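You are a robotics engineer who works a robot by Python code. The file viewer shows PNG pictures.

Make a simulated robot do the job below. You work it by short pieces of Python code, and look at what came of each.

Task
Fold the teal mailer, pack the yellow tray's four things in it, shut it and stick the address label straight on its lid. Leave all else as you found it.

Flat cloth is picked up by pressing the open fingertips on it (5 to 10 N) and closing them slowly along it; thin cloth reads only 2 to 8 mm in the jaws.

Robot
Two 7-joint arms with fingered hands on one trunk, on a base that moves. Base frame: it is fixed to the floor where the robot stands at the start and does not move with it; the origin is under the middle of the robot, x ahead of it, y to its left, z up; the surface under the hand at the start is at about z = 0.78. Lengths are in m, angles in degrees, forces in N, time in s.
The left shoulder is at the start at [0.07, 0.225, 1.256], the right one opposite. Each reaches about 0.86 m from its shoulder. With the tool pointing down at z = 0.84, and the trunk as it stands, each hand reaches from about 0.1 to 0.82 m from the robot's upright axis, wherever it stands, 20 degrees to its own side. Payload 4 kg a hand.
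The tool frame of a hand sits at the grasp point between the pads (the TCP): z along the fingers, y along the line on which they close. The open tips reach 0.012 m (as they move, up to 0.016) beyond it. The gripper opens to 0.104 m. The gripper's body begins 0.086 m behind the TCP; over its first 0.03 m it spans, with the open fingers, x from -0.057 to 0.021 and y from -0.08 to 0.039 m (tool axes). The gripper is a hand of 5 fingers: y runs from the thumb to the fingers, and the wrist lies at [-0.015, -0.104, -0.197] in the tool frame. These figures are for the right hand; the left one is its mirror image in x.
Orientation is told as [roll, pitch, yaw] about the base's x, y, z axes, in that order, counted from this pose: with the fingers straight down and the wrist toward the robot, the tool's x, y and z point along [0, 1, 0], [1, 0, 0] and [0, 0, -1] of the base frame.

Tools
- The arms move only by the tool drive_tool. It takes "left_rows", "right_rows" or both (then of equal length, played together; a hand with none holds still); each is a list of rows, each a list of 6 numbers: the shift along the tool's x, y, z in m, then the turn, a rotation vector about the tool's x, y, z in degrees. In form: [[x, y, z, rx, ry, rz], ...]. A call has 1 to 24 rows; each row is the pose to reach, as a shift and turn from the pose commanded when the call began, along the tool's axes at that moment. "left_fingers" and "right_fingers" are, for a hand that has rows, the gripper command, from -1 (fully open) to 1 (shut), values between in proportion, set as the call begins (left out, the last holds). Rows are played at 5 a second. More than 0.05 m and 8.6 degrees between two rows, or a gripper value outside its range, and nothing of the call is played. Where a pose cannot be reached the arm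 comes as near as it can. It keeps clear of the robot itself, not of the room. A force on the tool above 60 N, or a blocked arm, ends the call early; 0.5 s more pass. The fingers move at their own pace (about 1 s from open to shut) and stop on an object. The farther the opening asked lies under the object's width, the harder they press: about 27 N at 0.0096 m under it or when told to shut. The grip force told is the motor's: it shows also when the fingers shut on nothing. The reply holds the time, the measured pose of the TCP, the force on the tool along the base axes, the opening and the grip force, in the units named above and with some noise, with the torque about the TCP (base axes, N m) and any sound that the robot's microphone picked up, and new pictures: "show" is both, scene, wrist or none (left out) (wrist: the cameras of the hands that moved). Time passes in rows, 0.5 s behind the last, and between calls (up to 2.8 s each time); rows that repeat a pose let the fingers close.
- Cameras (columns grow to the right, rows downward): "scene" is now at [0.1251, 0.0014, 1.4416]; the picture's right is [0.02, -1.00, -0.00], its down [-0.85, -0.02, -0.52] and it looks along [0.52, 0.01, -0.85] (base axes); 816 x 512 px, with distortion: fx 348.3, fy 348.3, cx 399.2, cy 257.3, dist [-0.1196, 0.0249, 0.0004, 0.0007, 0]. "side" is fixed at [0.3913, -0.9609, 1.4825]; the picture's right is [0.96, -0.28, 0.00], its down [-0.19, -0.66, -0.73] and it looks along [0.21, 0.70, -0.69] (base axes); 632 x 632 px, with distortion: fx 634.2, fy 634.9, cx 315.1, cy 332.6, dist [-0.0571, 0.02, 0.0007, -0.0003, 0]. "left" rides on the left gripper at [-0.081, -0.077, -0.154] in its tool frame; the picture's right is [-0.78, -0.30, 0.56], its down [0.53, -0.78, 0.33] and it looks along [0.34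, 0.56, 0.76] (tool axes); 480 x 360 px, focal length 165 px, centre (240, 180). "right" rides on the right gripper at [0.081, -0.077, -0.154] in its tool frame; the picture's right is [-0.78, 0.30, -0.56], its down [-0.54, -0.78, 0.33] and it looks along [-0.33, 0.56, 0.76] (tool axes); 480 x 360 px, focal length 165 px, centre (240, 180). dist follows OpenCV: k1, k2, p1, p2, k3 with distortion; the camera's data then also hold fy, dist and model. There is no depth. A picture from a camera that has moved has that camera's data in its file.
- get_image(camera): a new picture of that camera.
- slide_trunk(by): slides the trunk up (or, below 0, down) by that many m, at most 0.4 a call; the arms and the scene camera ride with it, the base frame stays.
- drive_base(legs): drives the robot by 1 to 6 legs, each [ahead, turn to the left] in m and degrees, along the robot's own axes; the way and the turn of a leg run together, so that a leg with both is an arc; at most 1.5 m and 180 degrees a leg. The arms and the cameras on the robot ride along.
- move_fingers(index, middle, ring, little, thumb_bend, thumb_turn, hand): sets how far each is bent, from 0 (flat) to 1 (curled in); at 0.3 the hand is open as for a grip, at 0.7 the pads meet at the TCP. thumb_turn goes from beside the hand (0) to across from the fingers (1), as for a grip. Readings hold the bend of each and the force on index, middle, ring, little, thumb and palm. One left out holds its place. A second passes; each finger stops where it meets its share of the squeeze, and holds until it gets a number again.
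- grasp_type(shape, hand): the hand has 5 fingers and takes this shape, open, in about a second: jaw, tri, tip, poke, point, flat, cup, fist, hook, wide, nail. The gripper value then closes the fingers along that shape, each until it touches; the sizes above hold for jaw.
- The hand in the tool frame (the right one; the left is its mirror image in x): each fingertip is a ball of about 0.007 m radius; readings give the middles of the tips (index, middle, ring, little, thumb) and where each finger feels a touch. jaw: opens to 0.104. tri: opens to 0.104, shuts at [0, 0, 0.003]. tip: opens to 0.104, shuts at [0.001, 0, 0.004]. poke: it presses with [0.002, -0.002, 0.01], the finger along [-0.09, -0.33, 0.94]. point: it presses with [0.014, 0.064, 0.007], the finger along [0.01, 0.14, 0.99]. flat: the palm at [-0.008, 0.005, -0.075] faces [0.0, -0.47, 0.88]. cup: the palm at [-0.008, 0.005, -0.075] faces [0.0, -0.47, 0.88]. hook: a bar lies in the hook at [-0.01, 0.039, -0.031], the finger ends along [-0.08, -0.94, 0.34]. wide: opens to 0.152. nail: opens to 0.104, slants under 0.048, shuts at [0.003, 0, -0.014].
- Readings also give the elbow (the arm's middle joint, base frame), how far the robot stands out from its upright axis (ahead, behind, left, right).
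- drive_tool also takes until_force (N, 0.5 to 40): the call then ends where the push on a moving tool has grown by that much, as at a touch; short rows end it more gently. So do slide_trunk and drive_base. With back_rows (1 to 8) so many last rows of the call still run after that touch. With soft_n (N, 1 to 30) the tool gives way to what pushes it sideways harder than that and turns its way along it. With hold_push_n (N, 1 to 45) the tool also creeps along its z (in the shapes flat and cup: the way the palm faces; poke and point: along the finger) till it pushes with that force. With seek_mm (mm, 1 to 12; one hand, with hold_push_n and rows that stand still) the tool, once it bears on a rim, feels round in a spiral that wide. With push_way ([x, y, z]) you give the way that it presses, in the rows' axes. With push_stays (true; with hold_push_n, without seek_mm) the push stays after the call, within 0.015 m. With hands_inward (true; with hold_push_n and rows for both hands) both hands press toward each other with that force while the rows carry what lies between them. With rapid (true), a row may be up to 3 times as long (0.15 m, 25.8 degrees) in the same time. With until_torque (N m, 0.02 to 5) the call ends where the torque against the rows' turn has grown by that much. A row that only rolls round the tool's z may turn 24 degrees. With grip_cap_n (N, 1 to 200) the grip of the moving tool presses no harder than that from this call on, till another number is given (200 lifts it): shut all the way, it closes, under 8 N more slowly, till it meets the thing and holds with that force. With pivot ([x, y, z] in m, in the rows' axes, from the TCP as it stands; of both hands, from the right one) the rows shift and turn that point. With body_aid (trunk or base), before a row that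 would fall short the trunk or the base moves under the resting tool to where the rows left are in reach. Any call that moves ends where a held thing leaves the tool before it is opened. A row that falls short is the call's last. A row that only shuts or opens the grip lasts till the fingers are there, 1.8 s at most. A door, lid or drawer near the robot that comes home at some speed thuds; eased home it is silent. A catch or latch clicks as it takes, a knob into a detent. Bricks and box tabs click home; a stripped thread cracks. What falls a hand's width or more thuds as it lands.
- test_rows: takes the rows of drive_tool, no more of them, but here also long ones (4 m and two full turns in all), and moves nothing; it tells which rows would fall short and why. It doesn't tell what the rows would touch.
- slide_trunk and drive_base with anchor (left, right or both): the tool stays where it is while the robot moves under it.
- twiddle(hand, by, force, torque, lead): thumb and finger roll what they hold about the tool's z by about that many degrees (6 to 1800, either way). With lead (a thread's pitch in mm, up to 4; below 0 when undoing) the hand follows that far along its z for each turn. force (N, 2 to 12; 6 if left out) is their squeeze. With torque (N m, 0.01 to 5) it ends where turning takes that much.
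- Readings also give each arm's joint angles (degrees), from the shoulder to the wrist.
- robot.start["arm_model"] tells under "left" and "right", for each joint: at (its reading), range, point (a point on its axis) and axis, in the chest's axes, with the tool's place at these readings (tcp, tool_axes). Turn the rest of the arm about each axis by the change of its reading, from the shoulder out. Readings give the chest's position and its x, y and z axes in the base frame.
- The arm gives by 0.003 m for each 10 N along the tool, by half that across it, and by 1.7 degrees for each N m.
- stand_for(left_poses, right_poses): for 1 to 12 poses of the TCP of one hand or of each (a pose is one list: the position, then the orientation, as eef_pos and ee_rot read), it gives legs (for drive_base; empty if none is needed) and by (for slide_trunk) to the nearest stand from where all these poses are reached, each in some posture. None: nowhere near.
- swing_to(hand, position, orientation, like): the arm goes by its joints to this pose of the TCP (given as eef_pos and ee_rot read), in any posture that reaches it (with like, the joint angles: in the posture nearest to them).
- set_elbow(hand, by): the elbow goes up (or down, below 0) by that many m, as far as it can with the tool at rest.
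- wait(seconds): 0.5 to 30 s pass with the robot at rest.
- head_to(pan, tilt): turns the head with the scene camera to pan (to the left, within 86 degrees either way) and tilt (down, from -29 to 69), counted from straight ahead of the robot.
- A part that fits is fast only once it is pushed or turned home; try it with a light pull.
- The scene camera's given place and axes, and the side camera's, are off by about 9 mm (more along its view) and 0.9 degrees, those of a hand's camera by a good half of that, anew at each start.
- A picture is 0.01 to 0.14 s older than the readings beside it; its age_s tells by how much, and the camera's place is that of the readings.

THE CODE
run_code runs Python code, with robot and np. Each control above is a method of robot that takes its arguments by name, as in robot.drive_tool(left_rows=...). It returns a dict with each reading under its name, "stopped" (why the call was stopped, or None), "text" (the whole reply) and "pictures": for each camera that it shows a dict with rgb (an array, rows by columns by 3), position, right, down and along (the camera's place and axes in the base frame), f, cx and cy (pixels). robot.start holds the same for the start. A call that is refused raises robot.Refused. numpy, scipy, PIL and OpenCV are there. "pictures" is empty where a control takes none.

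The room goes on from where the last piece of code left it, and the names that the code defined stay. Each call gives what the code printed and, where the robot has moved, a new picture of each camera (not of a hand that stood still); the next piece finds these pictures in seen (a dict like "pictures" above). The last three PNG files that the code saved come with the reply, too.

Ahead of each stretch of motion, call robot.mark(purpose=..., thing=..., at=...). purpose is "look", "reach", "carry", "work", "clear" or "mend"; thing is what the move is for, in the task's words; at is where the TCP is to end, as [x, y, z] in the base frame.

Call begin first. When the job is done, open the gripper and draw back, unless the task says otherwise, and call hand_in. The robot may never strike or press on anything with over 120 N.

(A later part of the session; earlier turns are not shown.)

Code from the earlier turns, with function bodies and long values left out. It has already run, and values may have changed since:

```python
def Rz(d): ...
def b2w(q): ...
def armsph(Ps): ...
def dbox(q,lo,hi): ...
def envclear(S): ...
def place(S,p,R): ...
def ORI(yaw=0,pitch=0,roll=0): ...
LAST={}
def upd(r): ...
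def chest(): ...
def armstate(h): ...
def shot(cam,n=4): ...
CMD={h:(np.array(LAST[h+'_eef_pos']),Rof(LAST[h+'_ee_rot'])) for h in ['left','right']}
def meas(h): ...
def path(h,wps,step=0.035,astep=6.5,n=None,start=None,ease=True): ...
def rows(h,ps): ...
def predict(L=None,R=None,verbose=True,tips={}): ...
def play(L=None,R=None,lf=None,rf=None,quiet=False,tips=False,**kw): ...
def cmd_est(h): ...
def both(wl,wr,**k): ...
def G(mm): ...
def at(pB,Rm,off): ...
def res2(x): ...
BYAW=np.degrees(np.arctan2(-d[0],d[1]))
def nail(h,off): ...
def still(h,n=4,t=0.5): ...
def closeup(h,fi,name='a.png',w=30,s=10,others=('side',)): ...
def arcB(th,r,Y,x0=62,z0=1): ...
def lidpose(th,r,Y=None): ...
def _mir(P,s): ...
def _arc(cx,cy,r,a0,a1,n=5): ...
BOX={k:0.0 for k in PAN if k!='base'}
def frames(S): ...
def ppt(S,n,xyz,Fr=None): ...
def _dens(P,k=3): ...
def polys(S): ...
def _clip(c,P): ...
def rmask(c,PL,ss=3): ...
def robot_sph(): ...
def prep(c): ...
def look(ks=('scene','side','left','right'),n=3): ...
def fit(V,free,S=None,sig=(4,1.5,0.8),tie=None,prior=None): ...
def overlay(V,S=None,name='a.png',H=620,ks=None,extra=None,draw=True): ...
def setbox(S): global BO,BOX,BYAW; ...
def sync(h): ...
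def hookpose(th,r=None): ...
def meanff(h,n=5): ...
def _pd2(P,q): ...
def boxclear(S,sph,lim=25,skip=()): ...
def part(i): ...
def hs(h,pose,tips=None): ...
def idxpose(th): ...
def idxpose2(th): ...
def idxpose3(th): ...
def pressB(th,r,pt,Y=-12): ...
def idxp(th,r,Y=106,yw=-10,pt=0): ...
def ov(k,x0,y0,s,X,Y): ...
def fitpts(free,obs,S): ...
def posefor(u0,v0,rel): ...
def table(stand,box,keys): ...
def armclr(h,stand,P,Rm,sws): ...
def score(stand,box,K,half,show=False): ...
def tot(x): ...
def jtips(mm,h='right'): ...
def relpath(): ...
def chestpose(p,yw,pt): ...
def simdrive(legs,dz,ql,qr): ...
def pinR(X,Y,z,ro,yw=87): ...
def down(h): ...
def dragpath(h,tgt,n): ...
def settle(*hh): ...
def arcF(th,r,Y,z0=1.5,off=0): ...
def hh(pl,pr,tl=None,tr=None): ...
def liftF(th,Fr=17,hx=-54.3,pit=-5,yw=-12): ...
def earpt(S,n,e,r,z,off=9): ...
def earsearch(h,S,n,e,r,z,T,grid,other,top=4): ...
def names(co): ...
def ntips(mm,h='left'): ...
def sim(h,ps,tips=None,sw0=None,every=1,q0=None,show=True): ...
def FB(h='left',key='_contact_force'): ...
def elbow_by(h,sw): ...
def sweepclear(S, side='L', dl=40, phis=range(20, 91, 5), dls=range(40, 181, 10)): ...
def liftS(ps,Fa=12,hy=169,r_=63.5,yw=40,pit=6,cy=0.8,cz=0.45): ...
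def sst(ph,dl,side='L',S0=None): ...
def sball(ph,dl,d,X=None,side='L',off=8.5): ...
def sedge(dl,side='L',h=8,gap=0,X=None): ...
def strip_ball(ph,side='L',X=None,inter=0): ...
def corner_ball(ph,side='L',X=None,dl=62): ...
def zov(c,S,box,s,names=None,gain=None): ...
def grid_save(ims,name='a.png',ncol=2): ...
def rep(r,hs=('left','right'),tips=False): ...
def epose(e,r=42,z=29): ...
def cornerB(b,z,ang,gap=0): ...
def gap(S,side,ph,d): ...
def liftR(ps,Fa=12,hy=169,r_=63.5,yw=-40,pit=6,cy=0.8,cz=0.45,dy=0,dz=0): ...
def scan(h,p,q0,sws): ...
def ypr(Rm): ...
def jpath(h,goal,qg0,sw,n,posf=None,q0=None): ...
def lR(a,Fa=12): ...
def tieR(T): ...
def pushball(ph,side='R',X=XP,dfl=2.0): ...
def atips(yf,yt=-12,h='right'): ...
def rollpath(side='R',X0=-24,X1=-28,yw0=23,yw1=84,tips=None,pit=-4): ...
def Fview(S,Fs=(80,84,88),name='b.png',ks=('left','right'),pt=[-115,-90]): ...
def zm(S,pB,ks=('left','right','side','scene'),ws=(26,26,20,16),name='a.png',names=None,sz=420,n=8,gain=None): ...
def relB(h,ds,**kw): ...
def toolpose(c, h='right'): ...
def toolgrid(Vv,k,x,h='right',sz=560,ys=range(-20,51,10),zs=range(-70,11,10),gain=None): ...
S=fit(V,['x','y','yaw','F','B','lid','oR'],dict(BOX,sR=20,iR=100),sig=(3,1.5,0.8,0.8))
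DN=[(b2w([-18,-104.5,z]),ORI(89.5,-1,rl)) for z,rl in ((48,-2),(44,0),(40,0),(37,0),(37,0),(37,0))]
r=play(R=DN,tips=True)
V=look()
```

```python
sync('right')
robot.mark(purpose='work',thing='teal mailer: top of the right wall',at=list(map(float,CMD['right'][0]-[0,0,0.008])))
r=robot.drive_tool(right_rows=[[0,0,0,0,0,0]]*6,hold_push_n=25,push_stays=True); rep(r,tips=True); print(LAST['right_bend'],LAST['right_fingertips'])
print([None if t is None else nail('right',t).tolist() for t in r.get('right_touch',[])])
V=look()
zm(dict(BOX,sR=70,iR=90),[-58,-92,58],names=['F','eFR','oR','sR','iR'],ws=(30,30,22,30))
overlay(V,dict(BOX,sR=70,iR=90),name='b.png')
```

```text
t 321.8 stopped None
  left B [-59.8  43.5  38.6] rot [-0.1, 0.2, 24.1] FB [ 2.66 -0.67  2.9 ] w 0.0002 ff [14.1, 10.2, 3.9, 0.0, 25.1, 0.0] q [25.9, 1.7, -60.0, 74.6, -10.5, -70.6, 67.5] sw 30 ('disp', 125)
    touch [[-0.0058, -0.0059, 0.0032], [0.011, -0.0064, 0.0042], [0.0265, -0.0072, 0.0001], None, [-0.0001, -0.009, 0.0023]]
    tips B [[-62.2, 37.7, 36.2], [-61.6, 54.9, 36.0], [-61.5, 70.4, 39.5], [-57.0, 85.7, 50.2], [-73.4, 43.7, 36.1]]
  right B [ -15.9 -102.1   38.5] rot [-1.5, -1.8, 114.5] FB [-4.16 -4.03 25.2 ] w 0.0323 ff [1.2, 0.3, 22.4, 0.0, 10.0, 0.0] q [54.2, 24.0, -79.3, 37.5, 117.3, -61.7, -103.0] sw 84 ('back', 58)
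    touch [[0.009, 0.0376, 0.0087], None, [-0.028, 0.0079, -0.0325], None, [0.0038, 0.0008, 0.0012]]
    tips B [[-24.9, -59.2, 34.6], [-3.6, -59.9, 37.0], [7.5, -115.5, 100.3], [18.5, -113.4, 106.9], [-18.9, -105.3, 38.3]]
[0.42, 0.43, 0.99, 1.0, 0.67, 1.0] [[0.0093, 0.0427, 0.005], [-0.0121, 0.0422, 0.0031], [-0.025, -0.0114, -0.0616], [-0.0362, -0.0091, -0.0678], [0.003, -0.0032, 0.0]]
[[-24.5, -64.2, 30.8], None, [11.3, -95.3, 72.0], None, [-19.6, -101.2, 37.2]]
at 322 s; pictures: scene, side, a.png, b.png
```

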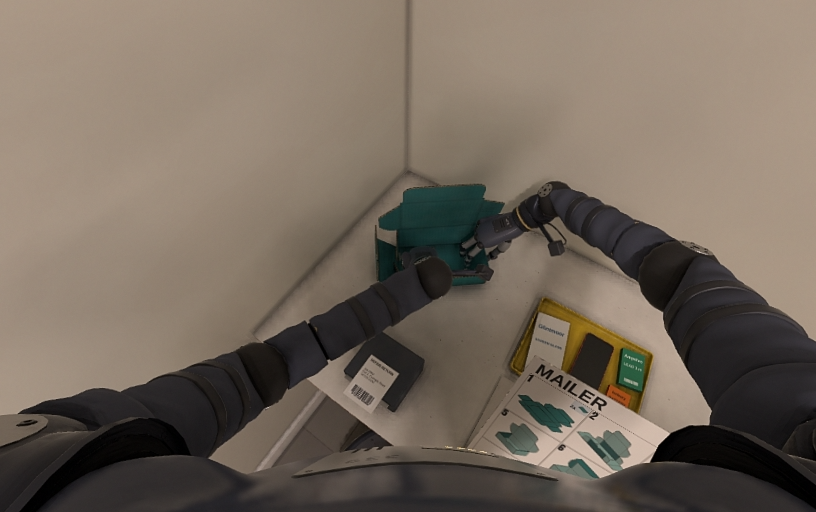

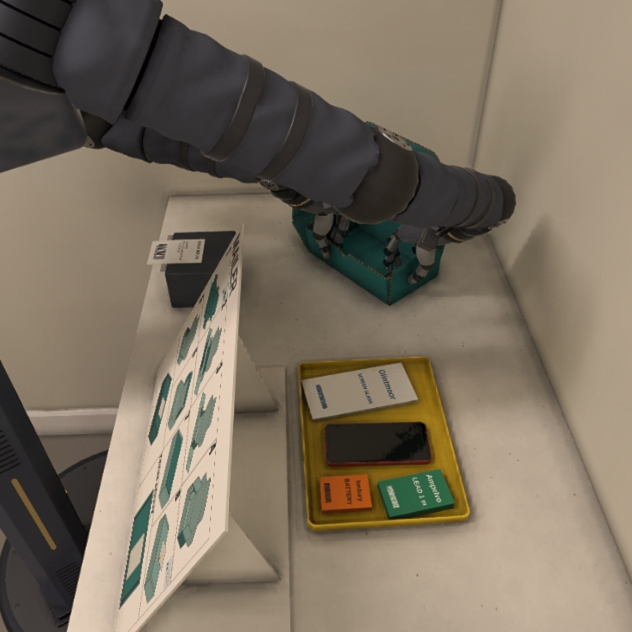

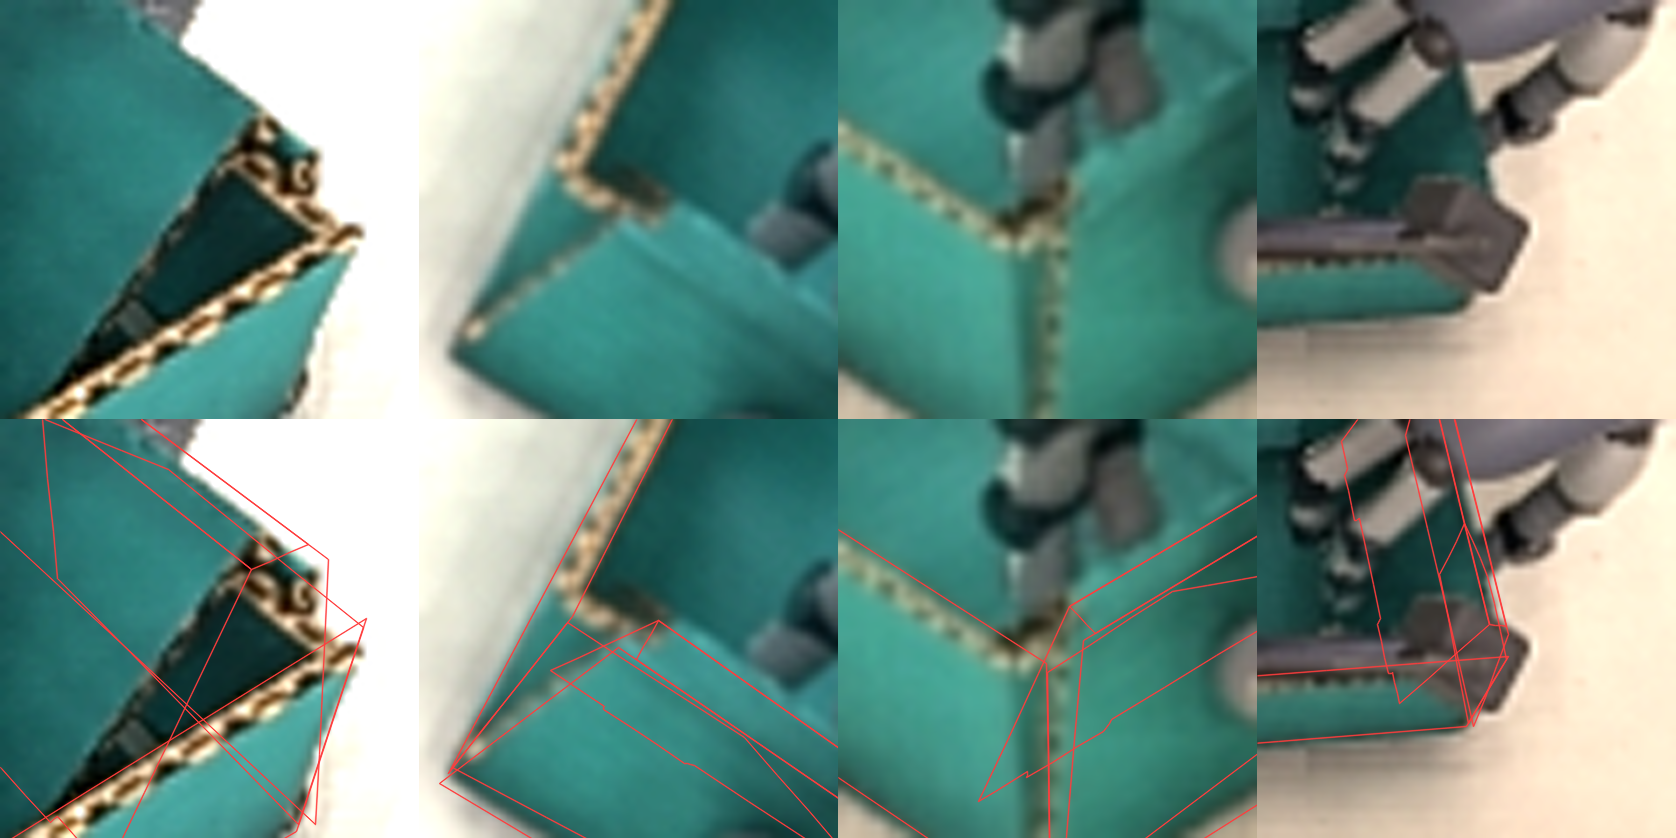

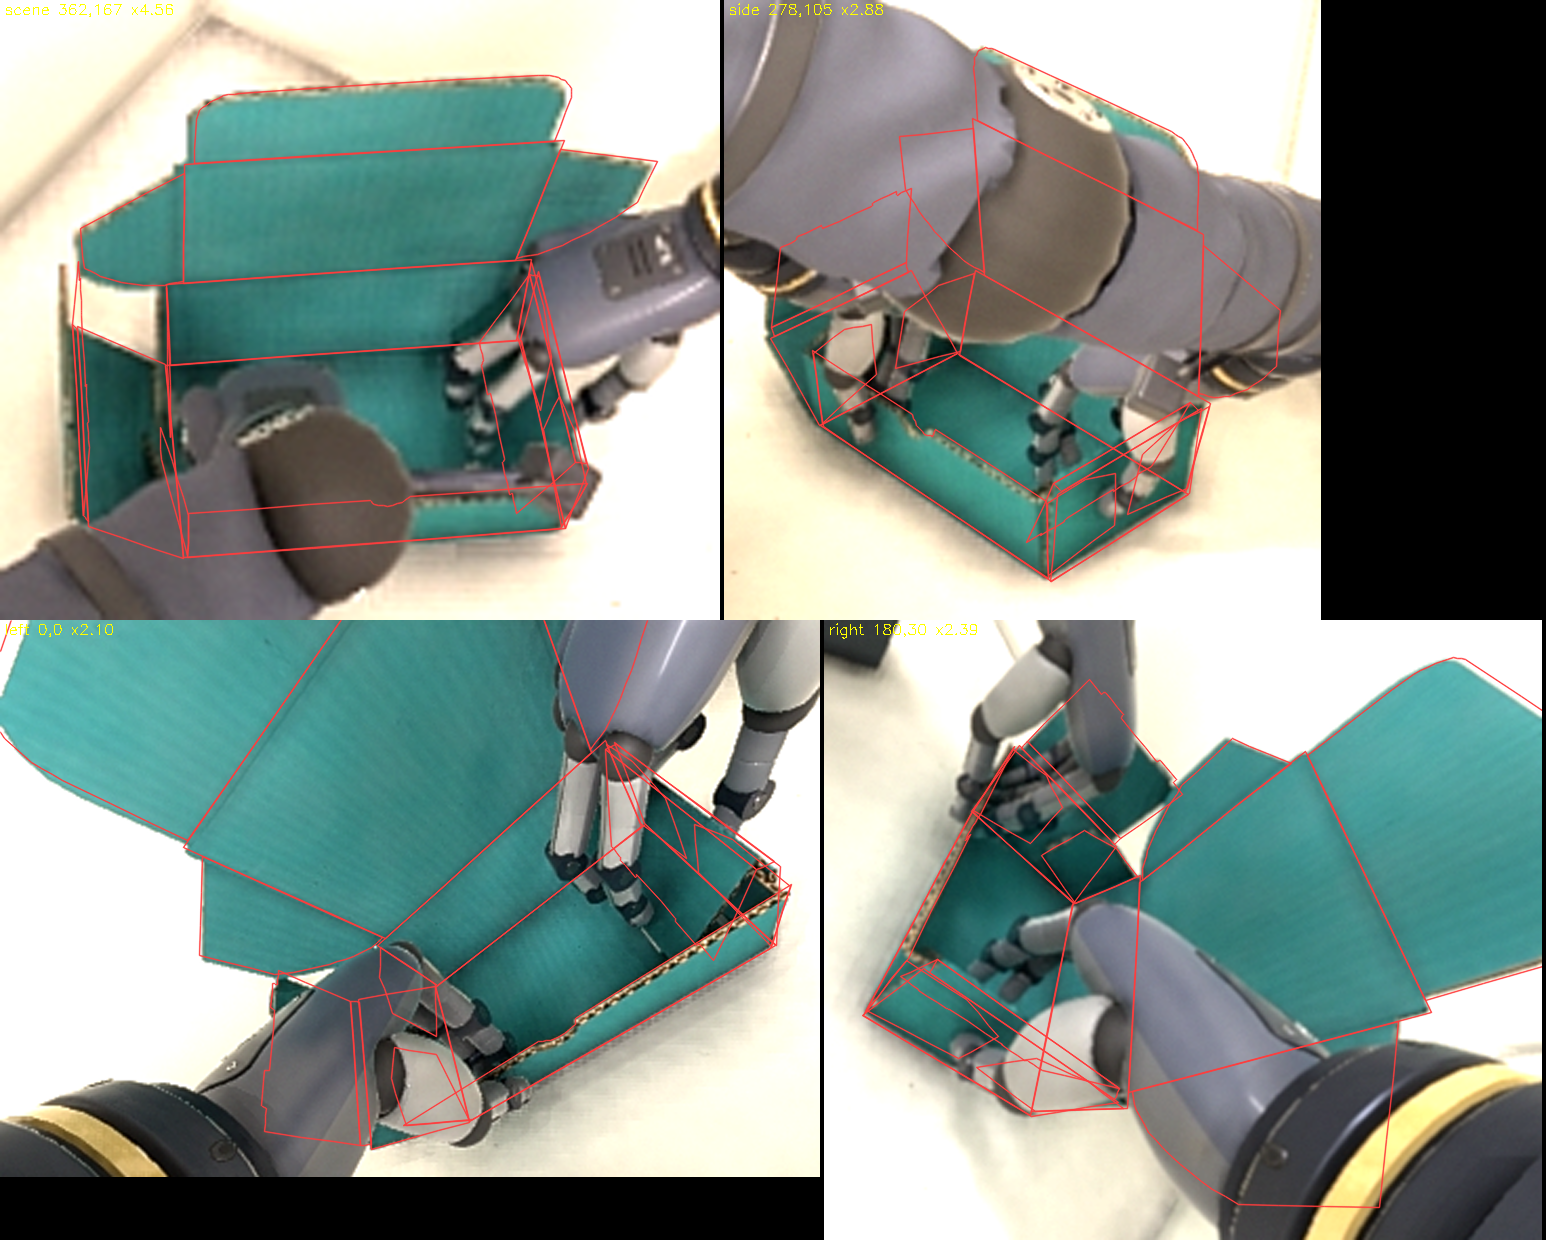

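```python
robot.mark(purpose='work',thing='teal mailer: top of the right wall',at=list(map(float,meas('right')[0]-[0,0,0.005])))
r=robot.move_fingers(thumb_bend=0.66,hand='right'); rep(r,('right',),tips=True); print(LAST['right_bend'])
CMD['right']=cmd_est('right')
r=robot.drive_tool(right_rows=relB('right',[(-2,-0.5,0),(-4,-1,0),(-5.5,-1.5,0),(-6,-2,0),(-6,-2,0),(-6,-2,0)]),hold_push_n=40,push_stays=True); rep(r,tips=True); print(LAST['right_bend'],LAST['right_fingertips'])
print([None if t is None else nail('right',t).tolist() for t in r.get('right_touch',[])])
V=look()
zm(dict(BOX,sR=70,iR=90),[-58,-92,58],names=['F','eFR','oR','sR','iR'],ws=(30,30,22,30))
overlay(V,dict(BOX,sR=70,iR=90),name='b.png')
```

```text
t 322.8 stopped None
  right B [ -14.7 -100.8   36.5] rot [-1.4, -2.0, 114.3] FB [-2.8  -0.59 20.  ] w 0.0341 ff [0.1, 0.6, 21.8, 0.0, 2.3, 0.0] q [54.0, 23.8, -79.3, 37.4, 117.4, -61.4, -103.0] sw 84 ('back', 57)
    touch [None, [-0.0095, 0.0341, 0.0071], [-0.0281, 0.0038, -0.0346], None, [0.0005, -0.0006, 0.0013]]
    tips B [[-19.4, -59.5, 33.8], [-5.0, -61.3, 34.3], [8.4, -111.2, 101.5], [19.7, -112.6, 104.8], [-16.0, -108.5, 35.6]]
[0.44, 0.45, 1.0, 1.0, 0.65, 1.0]
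t 324.1 stopped None
  left B [-60.3  43.6  38.5] rot [-0.2, 0.1, 24.0] FB [ 3.14 -1.55  2.7 ] w 0.0002 ff [14.0, 10.6, 3.9, 0.0, 25.4, 0.1] q [25.9, 1.6, -60.0, 74.4, -10.7, -70.5, 67.6] sw 30 ('disp', 124)
    touch [[-0.0058, -0.005, 0.0035], [0.0118, -0.0065, 0.0045], [0.0262, -0.0069, 0.0003], None, [0.0005, -0.0093, 0.0018]]
    tips B [[-62.7, 37.7, 36.1], [-62.1, 54.9, 35.9], [-62.0, 70.4, 39.3], [-57.4, 85.8, 50.0], [-73.9, 43.7, 36.0]]
  right B [ -13.9 -100.8   35.5] rot [-2.6, -1.9, 114.5] FB [ 3.23 -1.59 39.1 ] w 0.0327 ff [0.7, 0.3, 40.5, 0.0, 11.3, 0.0] q [53.5, 24.3, -78.8, 38.3, 117.0, -60.3, -103.7] sw 84 ('back', 63)
    touch [[0.0051, 0.0355, 0.0069], None, [-0.0271, 0.005, -0.0337], None, [0.0033, -0.0013, 0.0013]]
    tips B [[-19.5, -59.4, 33.4], [-1.5, -59.2, 32.7], [7.8, -114.1, 99.2], [19.7, -112.1, 103.6], [-16.0, -107.8, 33.3]]
[0.44, 0.43, 1.0, 1.0, 0.69, 1.0] [[0.0059, 0.0413, 0.0032], [-0.012, 0.0415, 0.0047], [-0.0246, -0.0111, -0.0631], [-0.0367, -0.0089, -0.0668], [0.0022, -0.0071, 0.0019]]
[[-18.5, -65.1, 29.6], None, [11.7, -97.0, 70.5], None, [-17.1, -102.1, 34.0]]
at 324 s; pictures: scene, side, a.png, b.png
```

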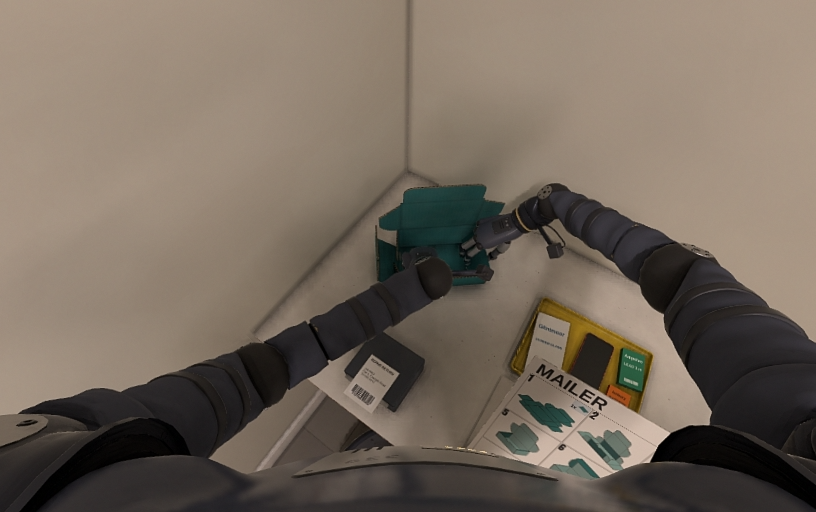

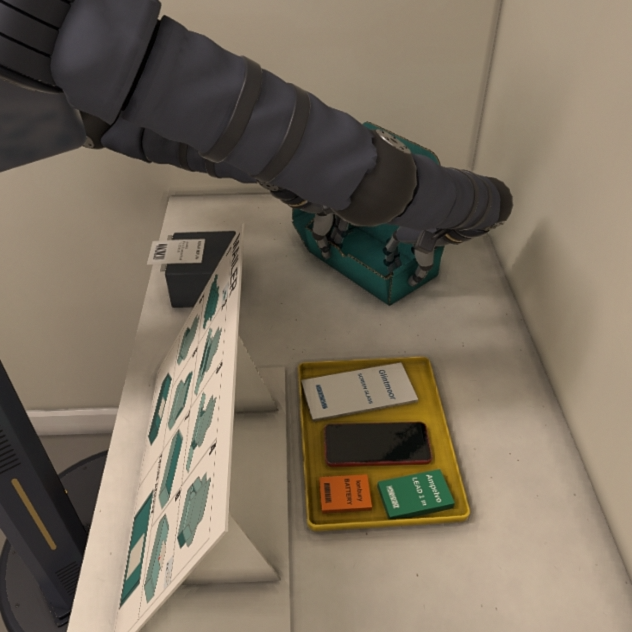

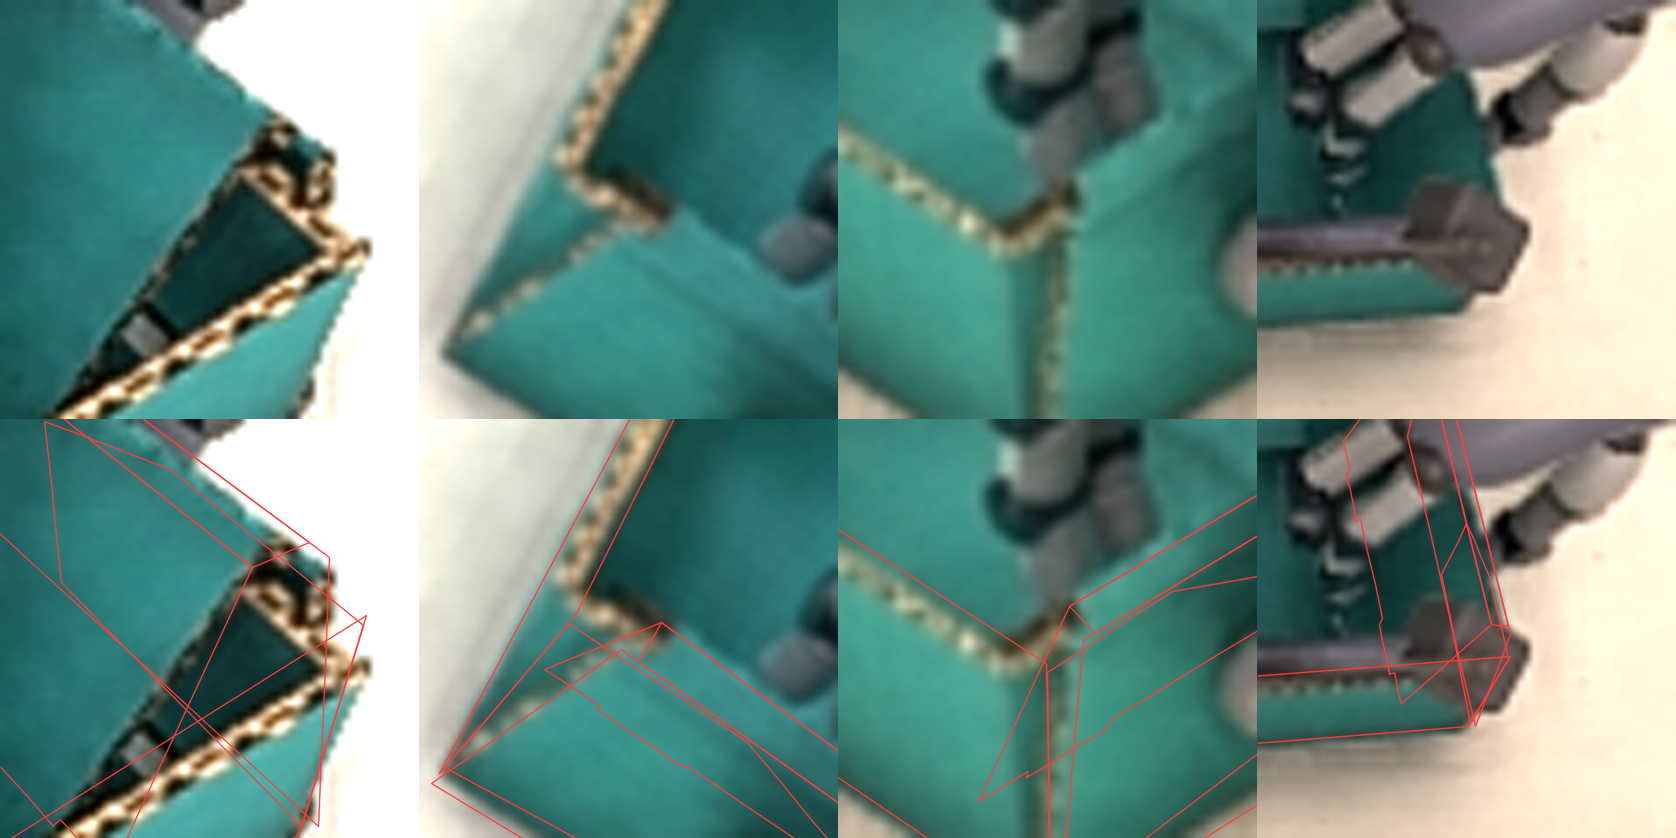

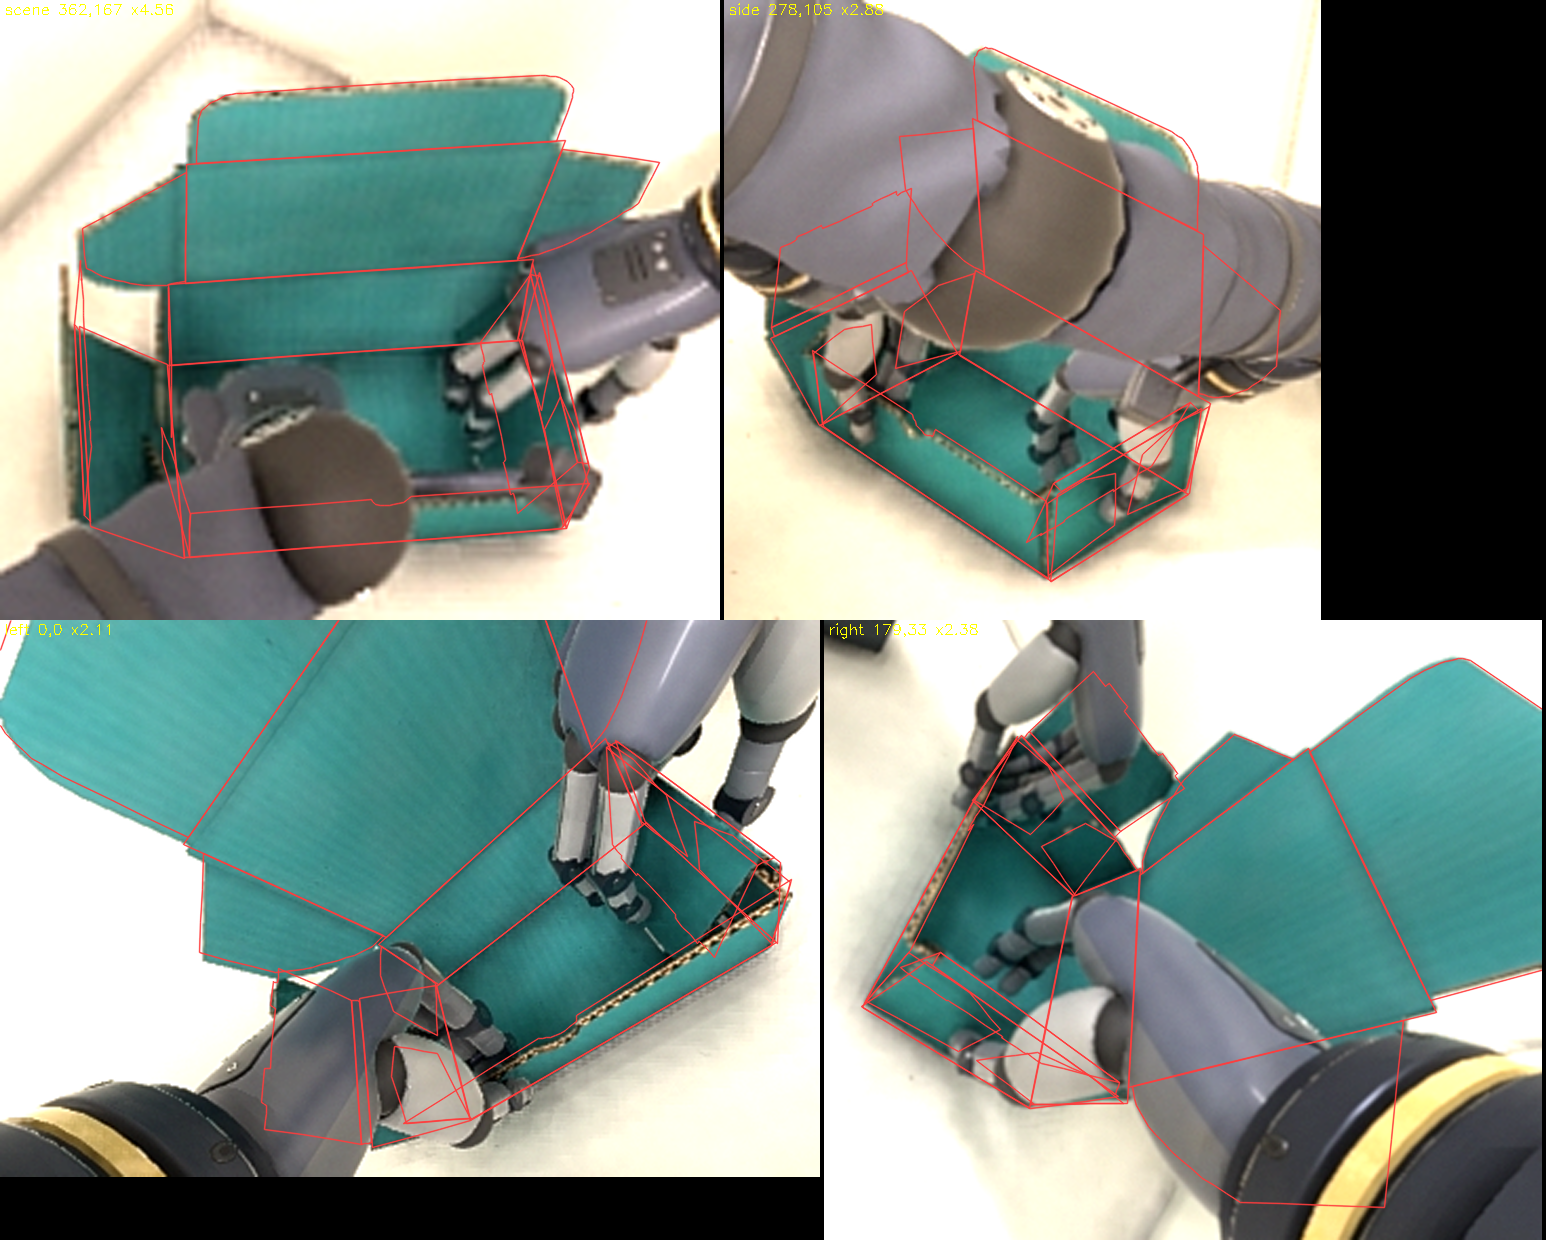

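```python
robot.mark(purpose='work',thing='teal mailer: front wall',at=list(map(float,meas('left')[0]+Rz(BYAW)@[0.007,0,0])))
r=robot.drive_tool(left_rows=[[0,d,0,0,0,0] for d in (0.002,0.0045,0.007,0.0085,0.009,0.009)],hold_push_n=4,push_stays=True); rep(r,tips=True); print(LAST['right_bend'],r.get('right_still pressing with'))
print([None if t is None else nail('right',t).tolist() for t in r.get('right_touch',[])])
V=look()
S=fit(V,['x','y','yaw','F','B','lid','oR'],dict(BOX,sR=60,iR=90,F=86),sig=(3,1.5,0.8,0.8))
zm(S,[-58,-92,58],names=['F','eFR','oR','sR','iR'],ws=(30,30,22,30))
overlay(V,S,name='b.png')
```

```text
t 325.5 stopped None
  left B [-55.7  44.7  37.5] rot [-0.2, 0.5, 24.1] FB [-3.34 -0.33  3.9 ] w 0.0002 ff [13.1, 7.8, 2.6, 0.1, 26.7, 0.0] q [26.7, 1.3, -59.4, 73.2, -9.5, -69.9, 66.8] sw 30 ('disp', 126)
    touch [[-0.0049, -0.0064, 0.0028], [0.0097, -0.0076, 0.0032], [0.0286, -0.0074, -0.0016], None, [0.0002, -0.0099, 0.0019]]
    tips B [[-57.9, 39.3, 35.9], [-57.4, 54.8, 34.7], [-57.8, 74.0, 38.4], [-52.8, 87.0, 49.0], [-69.4, 44.9, 35.1]]
  right B [ -14.  -101.1   35.5] rot [-2.6, -1.9, 114.5] FB [ 5.63 -2.36 37.6 ] w 0.0325 ff [0.6, 0.2, 38.7, 0.1, 10.9, 0.0] q [53.6, 24.1, -78.8, 37.9, 117.0, -60.5, -103.7] sw 84 ('back', 60)
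    touch [[0.0066, 0.0362, 0.0073], None, [-0.027, 0.0053, -0.0338], None, [0.0028, -0.0009, 0.0021]]
    tips B [[-19.6, -59.7, 33.4], [-1.7, -59.5, 32.7], [7.7, -114.4, 99.2], [19.2, -111.9, 104.0], [-16.1, -108.1, 33.3]]
[0.44, 0.43, 1.0, 1.0, 0.69, 1.0] 40
[[-20.1, -64.6, 29.1], None, [11.5, -97.0, 70.6], None, [-16.7, -101.9, 33.2]]
fit {'x': 752.0, 'y': -97.8, 'yaw': 25.4, 'F': 86.0, 'B': 79.8, 'lid': 20.8, 'oR': 90.5} sd [  0.2   0.2   0.1 100.    0.1   0.1   0.3] rms 0.059
at 326 s; pictures: scene, left, side, a.png, b.png
```

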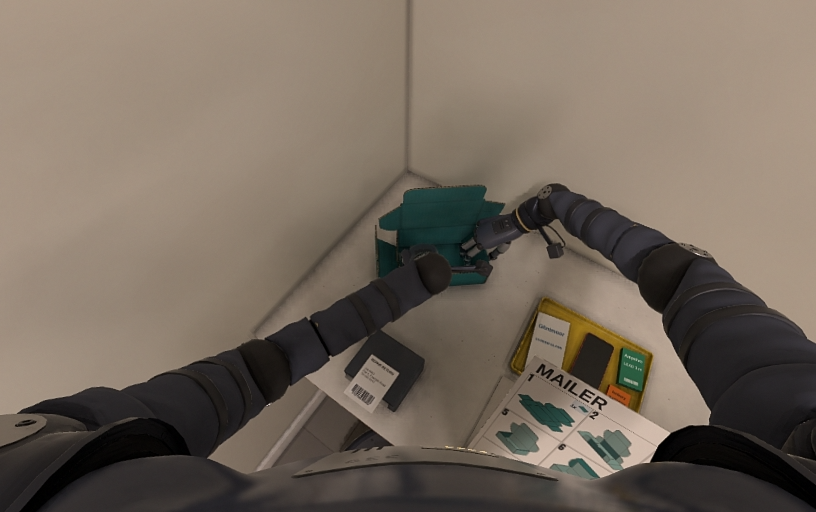

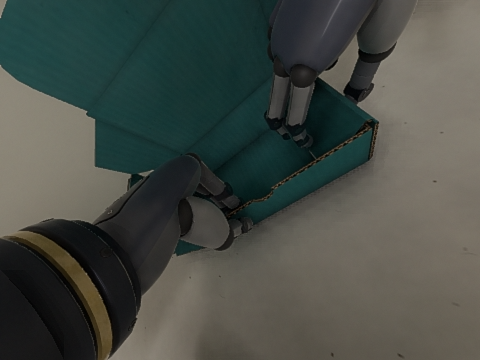

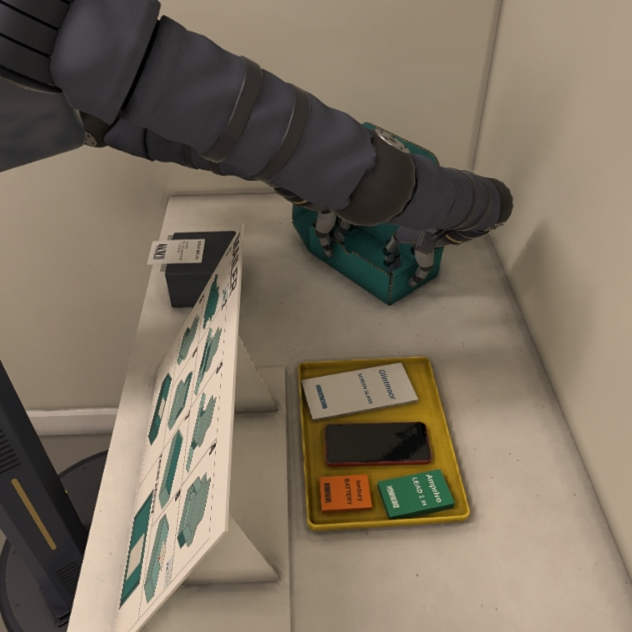

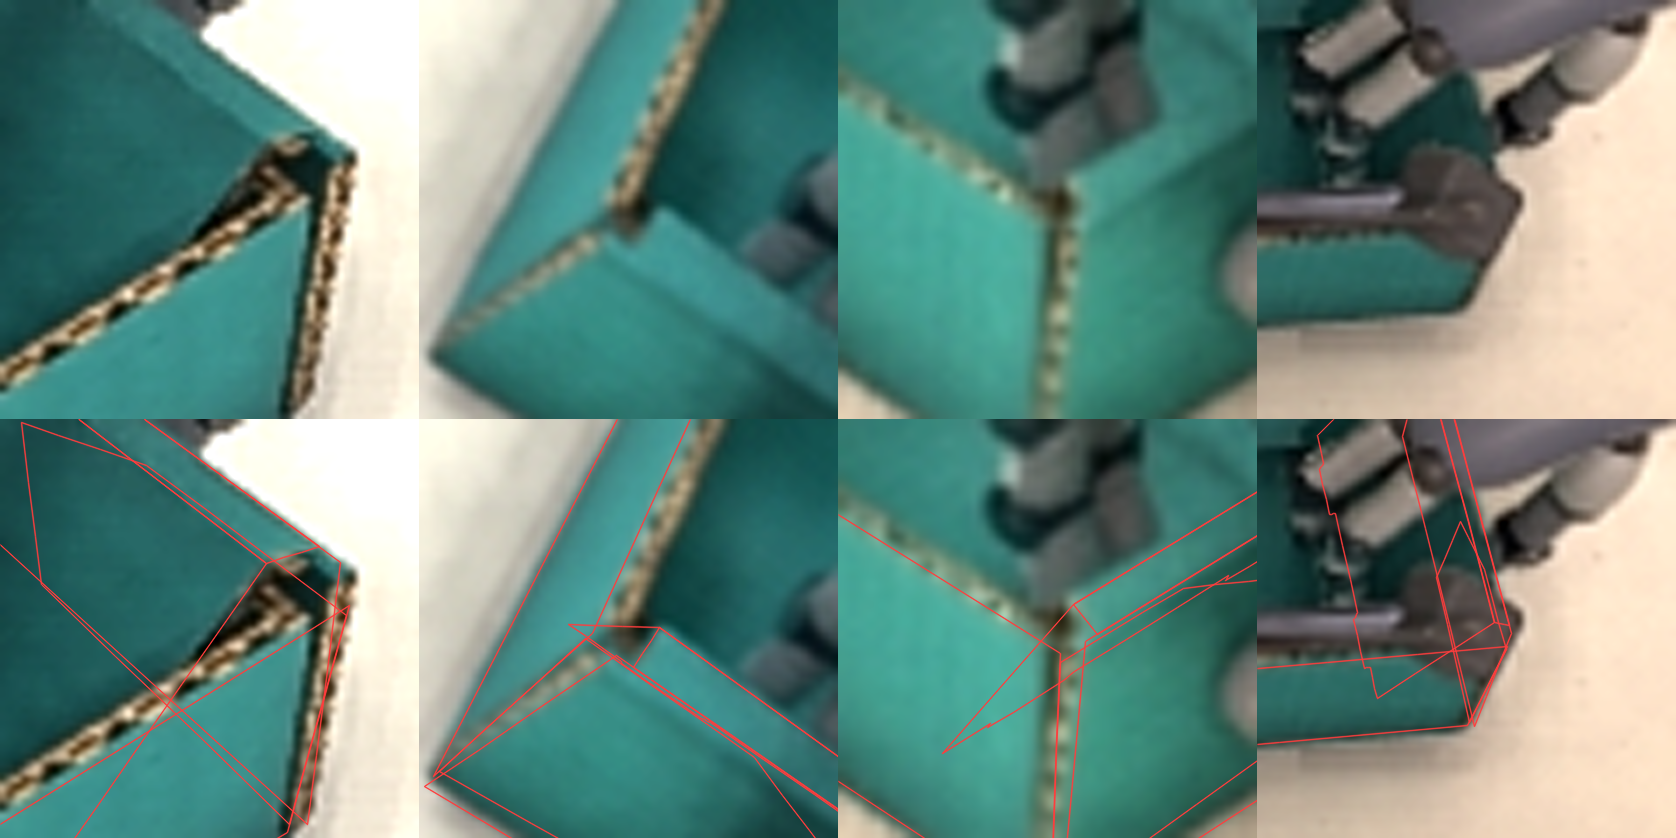

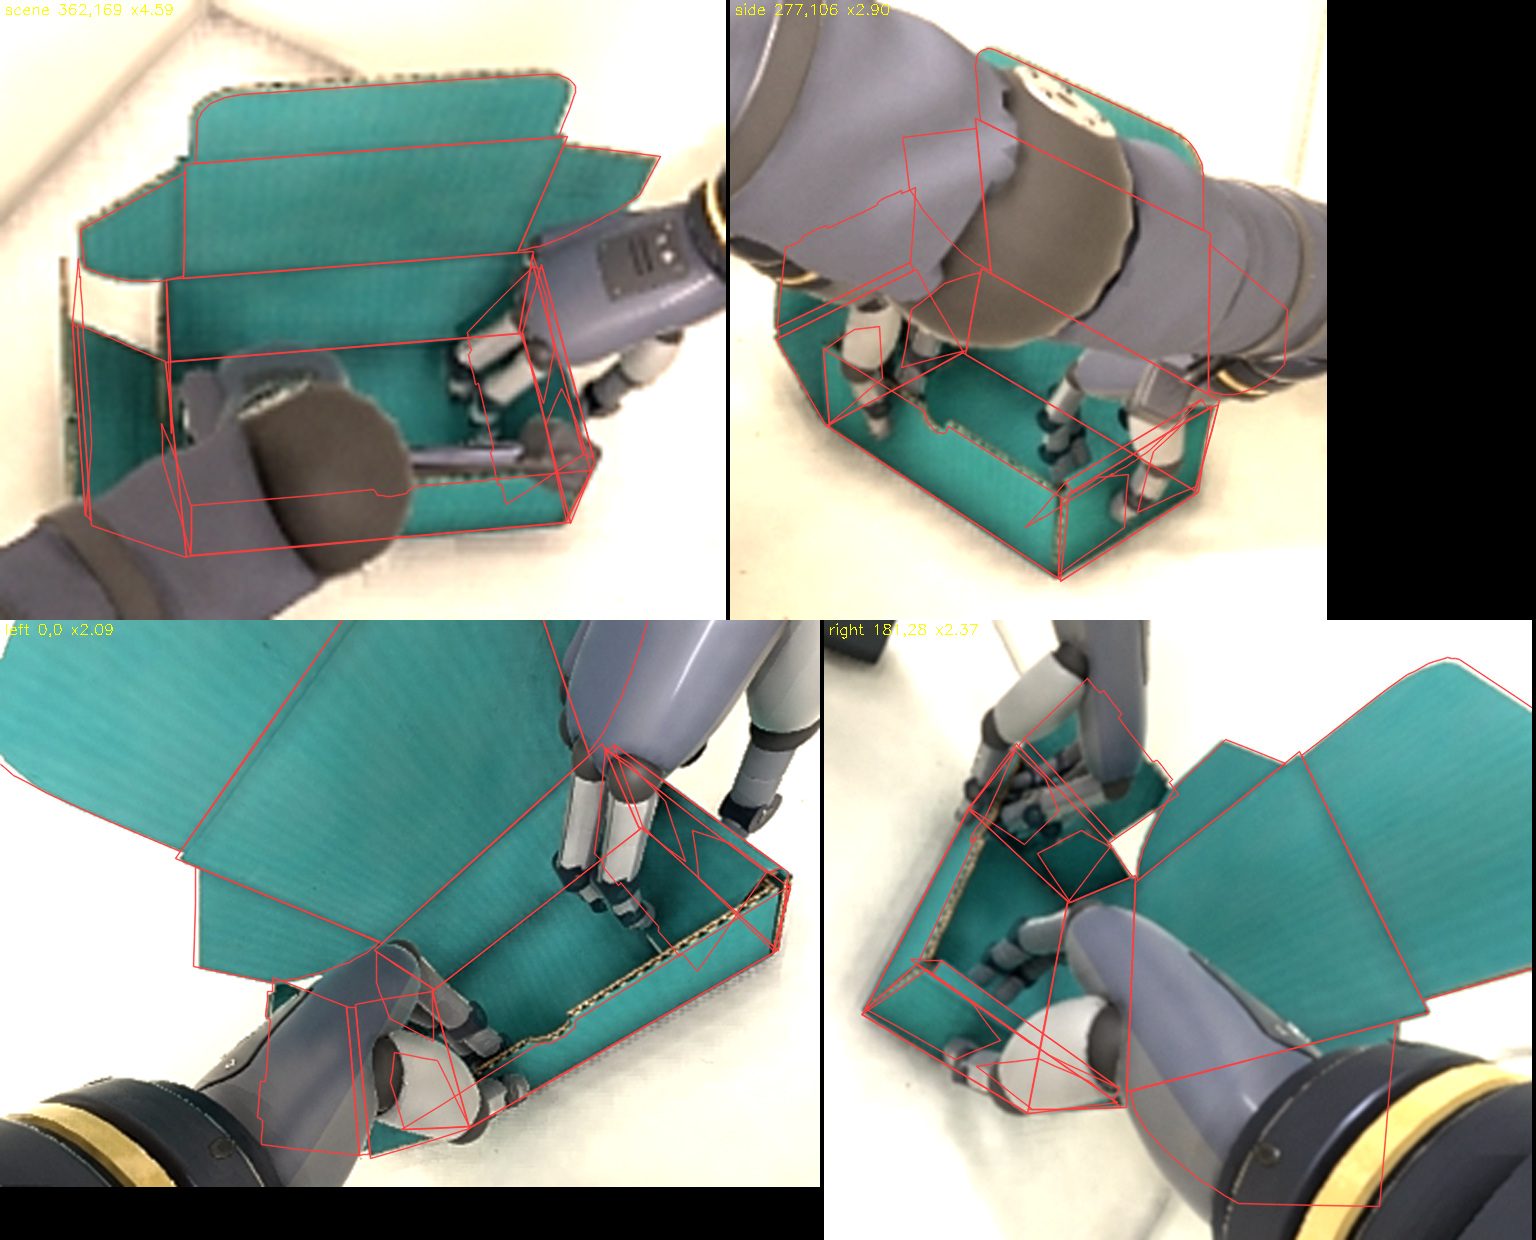

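```python
setbox(dict(S,F=89))
robot.mark(purpose='work',thing='teal mailer: right inner wall',at=list(map(float,meas('right')[0])))
r=robot.move_fingers(index=0.72,middle=0.72,thumb_bend=0.70,hand='right'); rep(r,tips=True); print(LAST['right_bend'],r.get('right_still pressing with'))
print([None if t is None else nail('right',t).tolist() for t in r.get('right_touch',[])])
V=look()
S=fit(V,['x','y','yaw','B','lid','oR'],dict(BOX,sR=65,iR=100),sig=(3,1.5,0.8,0.8))
zm(S,[-58,-92,58],names=['F','eFR','oR','sR','iR'],ws=(30,30,22,30))
overlay(V,S,name='b.png')
```

```text
t 327.5 stopped None
  left B [-52.1  44.6  39.5] rot [-0.4, 0.4, 24.1] FB [-1.62  0.32  5.2 ] w 0.0002 ff [13.9, 8.8, 1.8, 0.0, 26.0, 0.0] q [26.7, 1.3, -59.4, 73.1, -9.6, -69.8, 66.9] sw 30 ('disp', 127)
    touch [[-0.0044, -0.0061, 0.0027], [0.0109, -0.0063, 0.0028], [0.0278, -0.0054, -0.0012], None, [-0.0004, -0.009, 0.0016]]
    tips B [[-54.4, 39.1, 38.0], [-53.4, 55.3, 36.7], [-51.7, 71.8, 40.5], [-48.7, 86.8, 50.9], [-65.7, 44.9, 37.1]]
  right B [ -16.3 -100.6   33.7] rot [-2.1, -2.2, 114.5] FB [ 5.78  1.46 34.1 ] w 0.0273 ff [1.7, 7.0, 36.3, 0.0, 11.2, 0.0] q [53.4, 23.5, -78.6, 36.7, 117.4, -61.1, -104.3] sw 83 ('back', 60)
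    touch [[0.0063, 0.0281, 0.0076], [-0.0129, 0.0283, 0.0101], [-0.0264, 0.0042, -0.0341], None, [-0.0015, -0.0027, 0.0038]]
    tips B [[-21.7, -67.3, 29.9], [-2.0, -67.8, 27.6], [7.3, -111.9, 98.9], [17.9, -112.6, 101.4], [-15.0, -109.7, 29.1]]
[0.49, 0.48, 1.0, 1.0, 0.74, 1.0] None
[[-21.9, -72.1, 27.0], [-2.6, -72.2, 25.2], [8.9, -98.1, 68.9], None, [-14.7, -103.2, 29.9]]
fit {'x': 753.2, 'y': -97.4, 'yaw': 24.7, 'B': 79.3, 'lid': 21.7, 'oR': 90.7} sd [0.2 0.2 0.1 0.1 0.1 0.3] rms 0.051
at 328 s; pictures: scene, right, side, a.png, b.png
```

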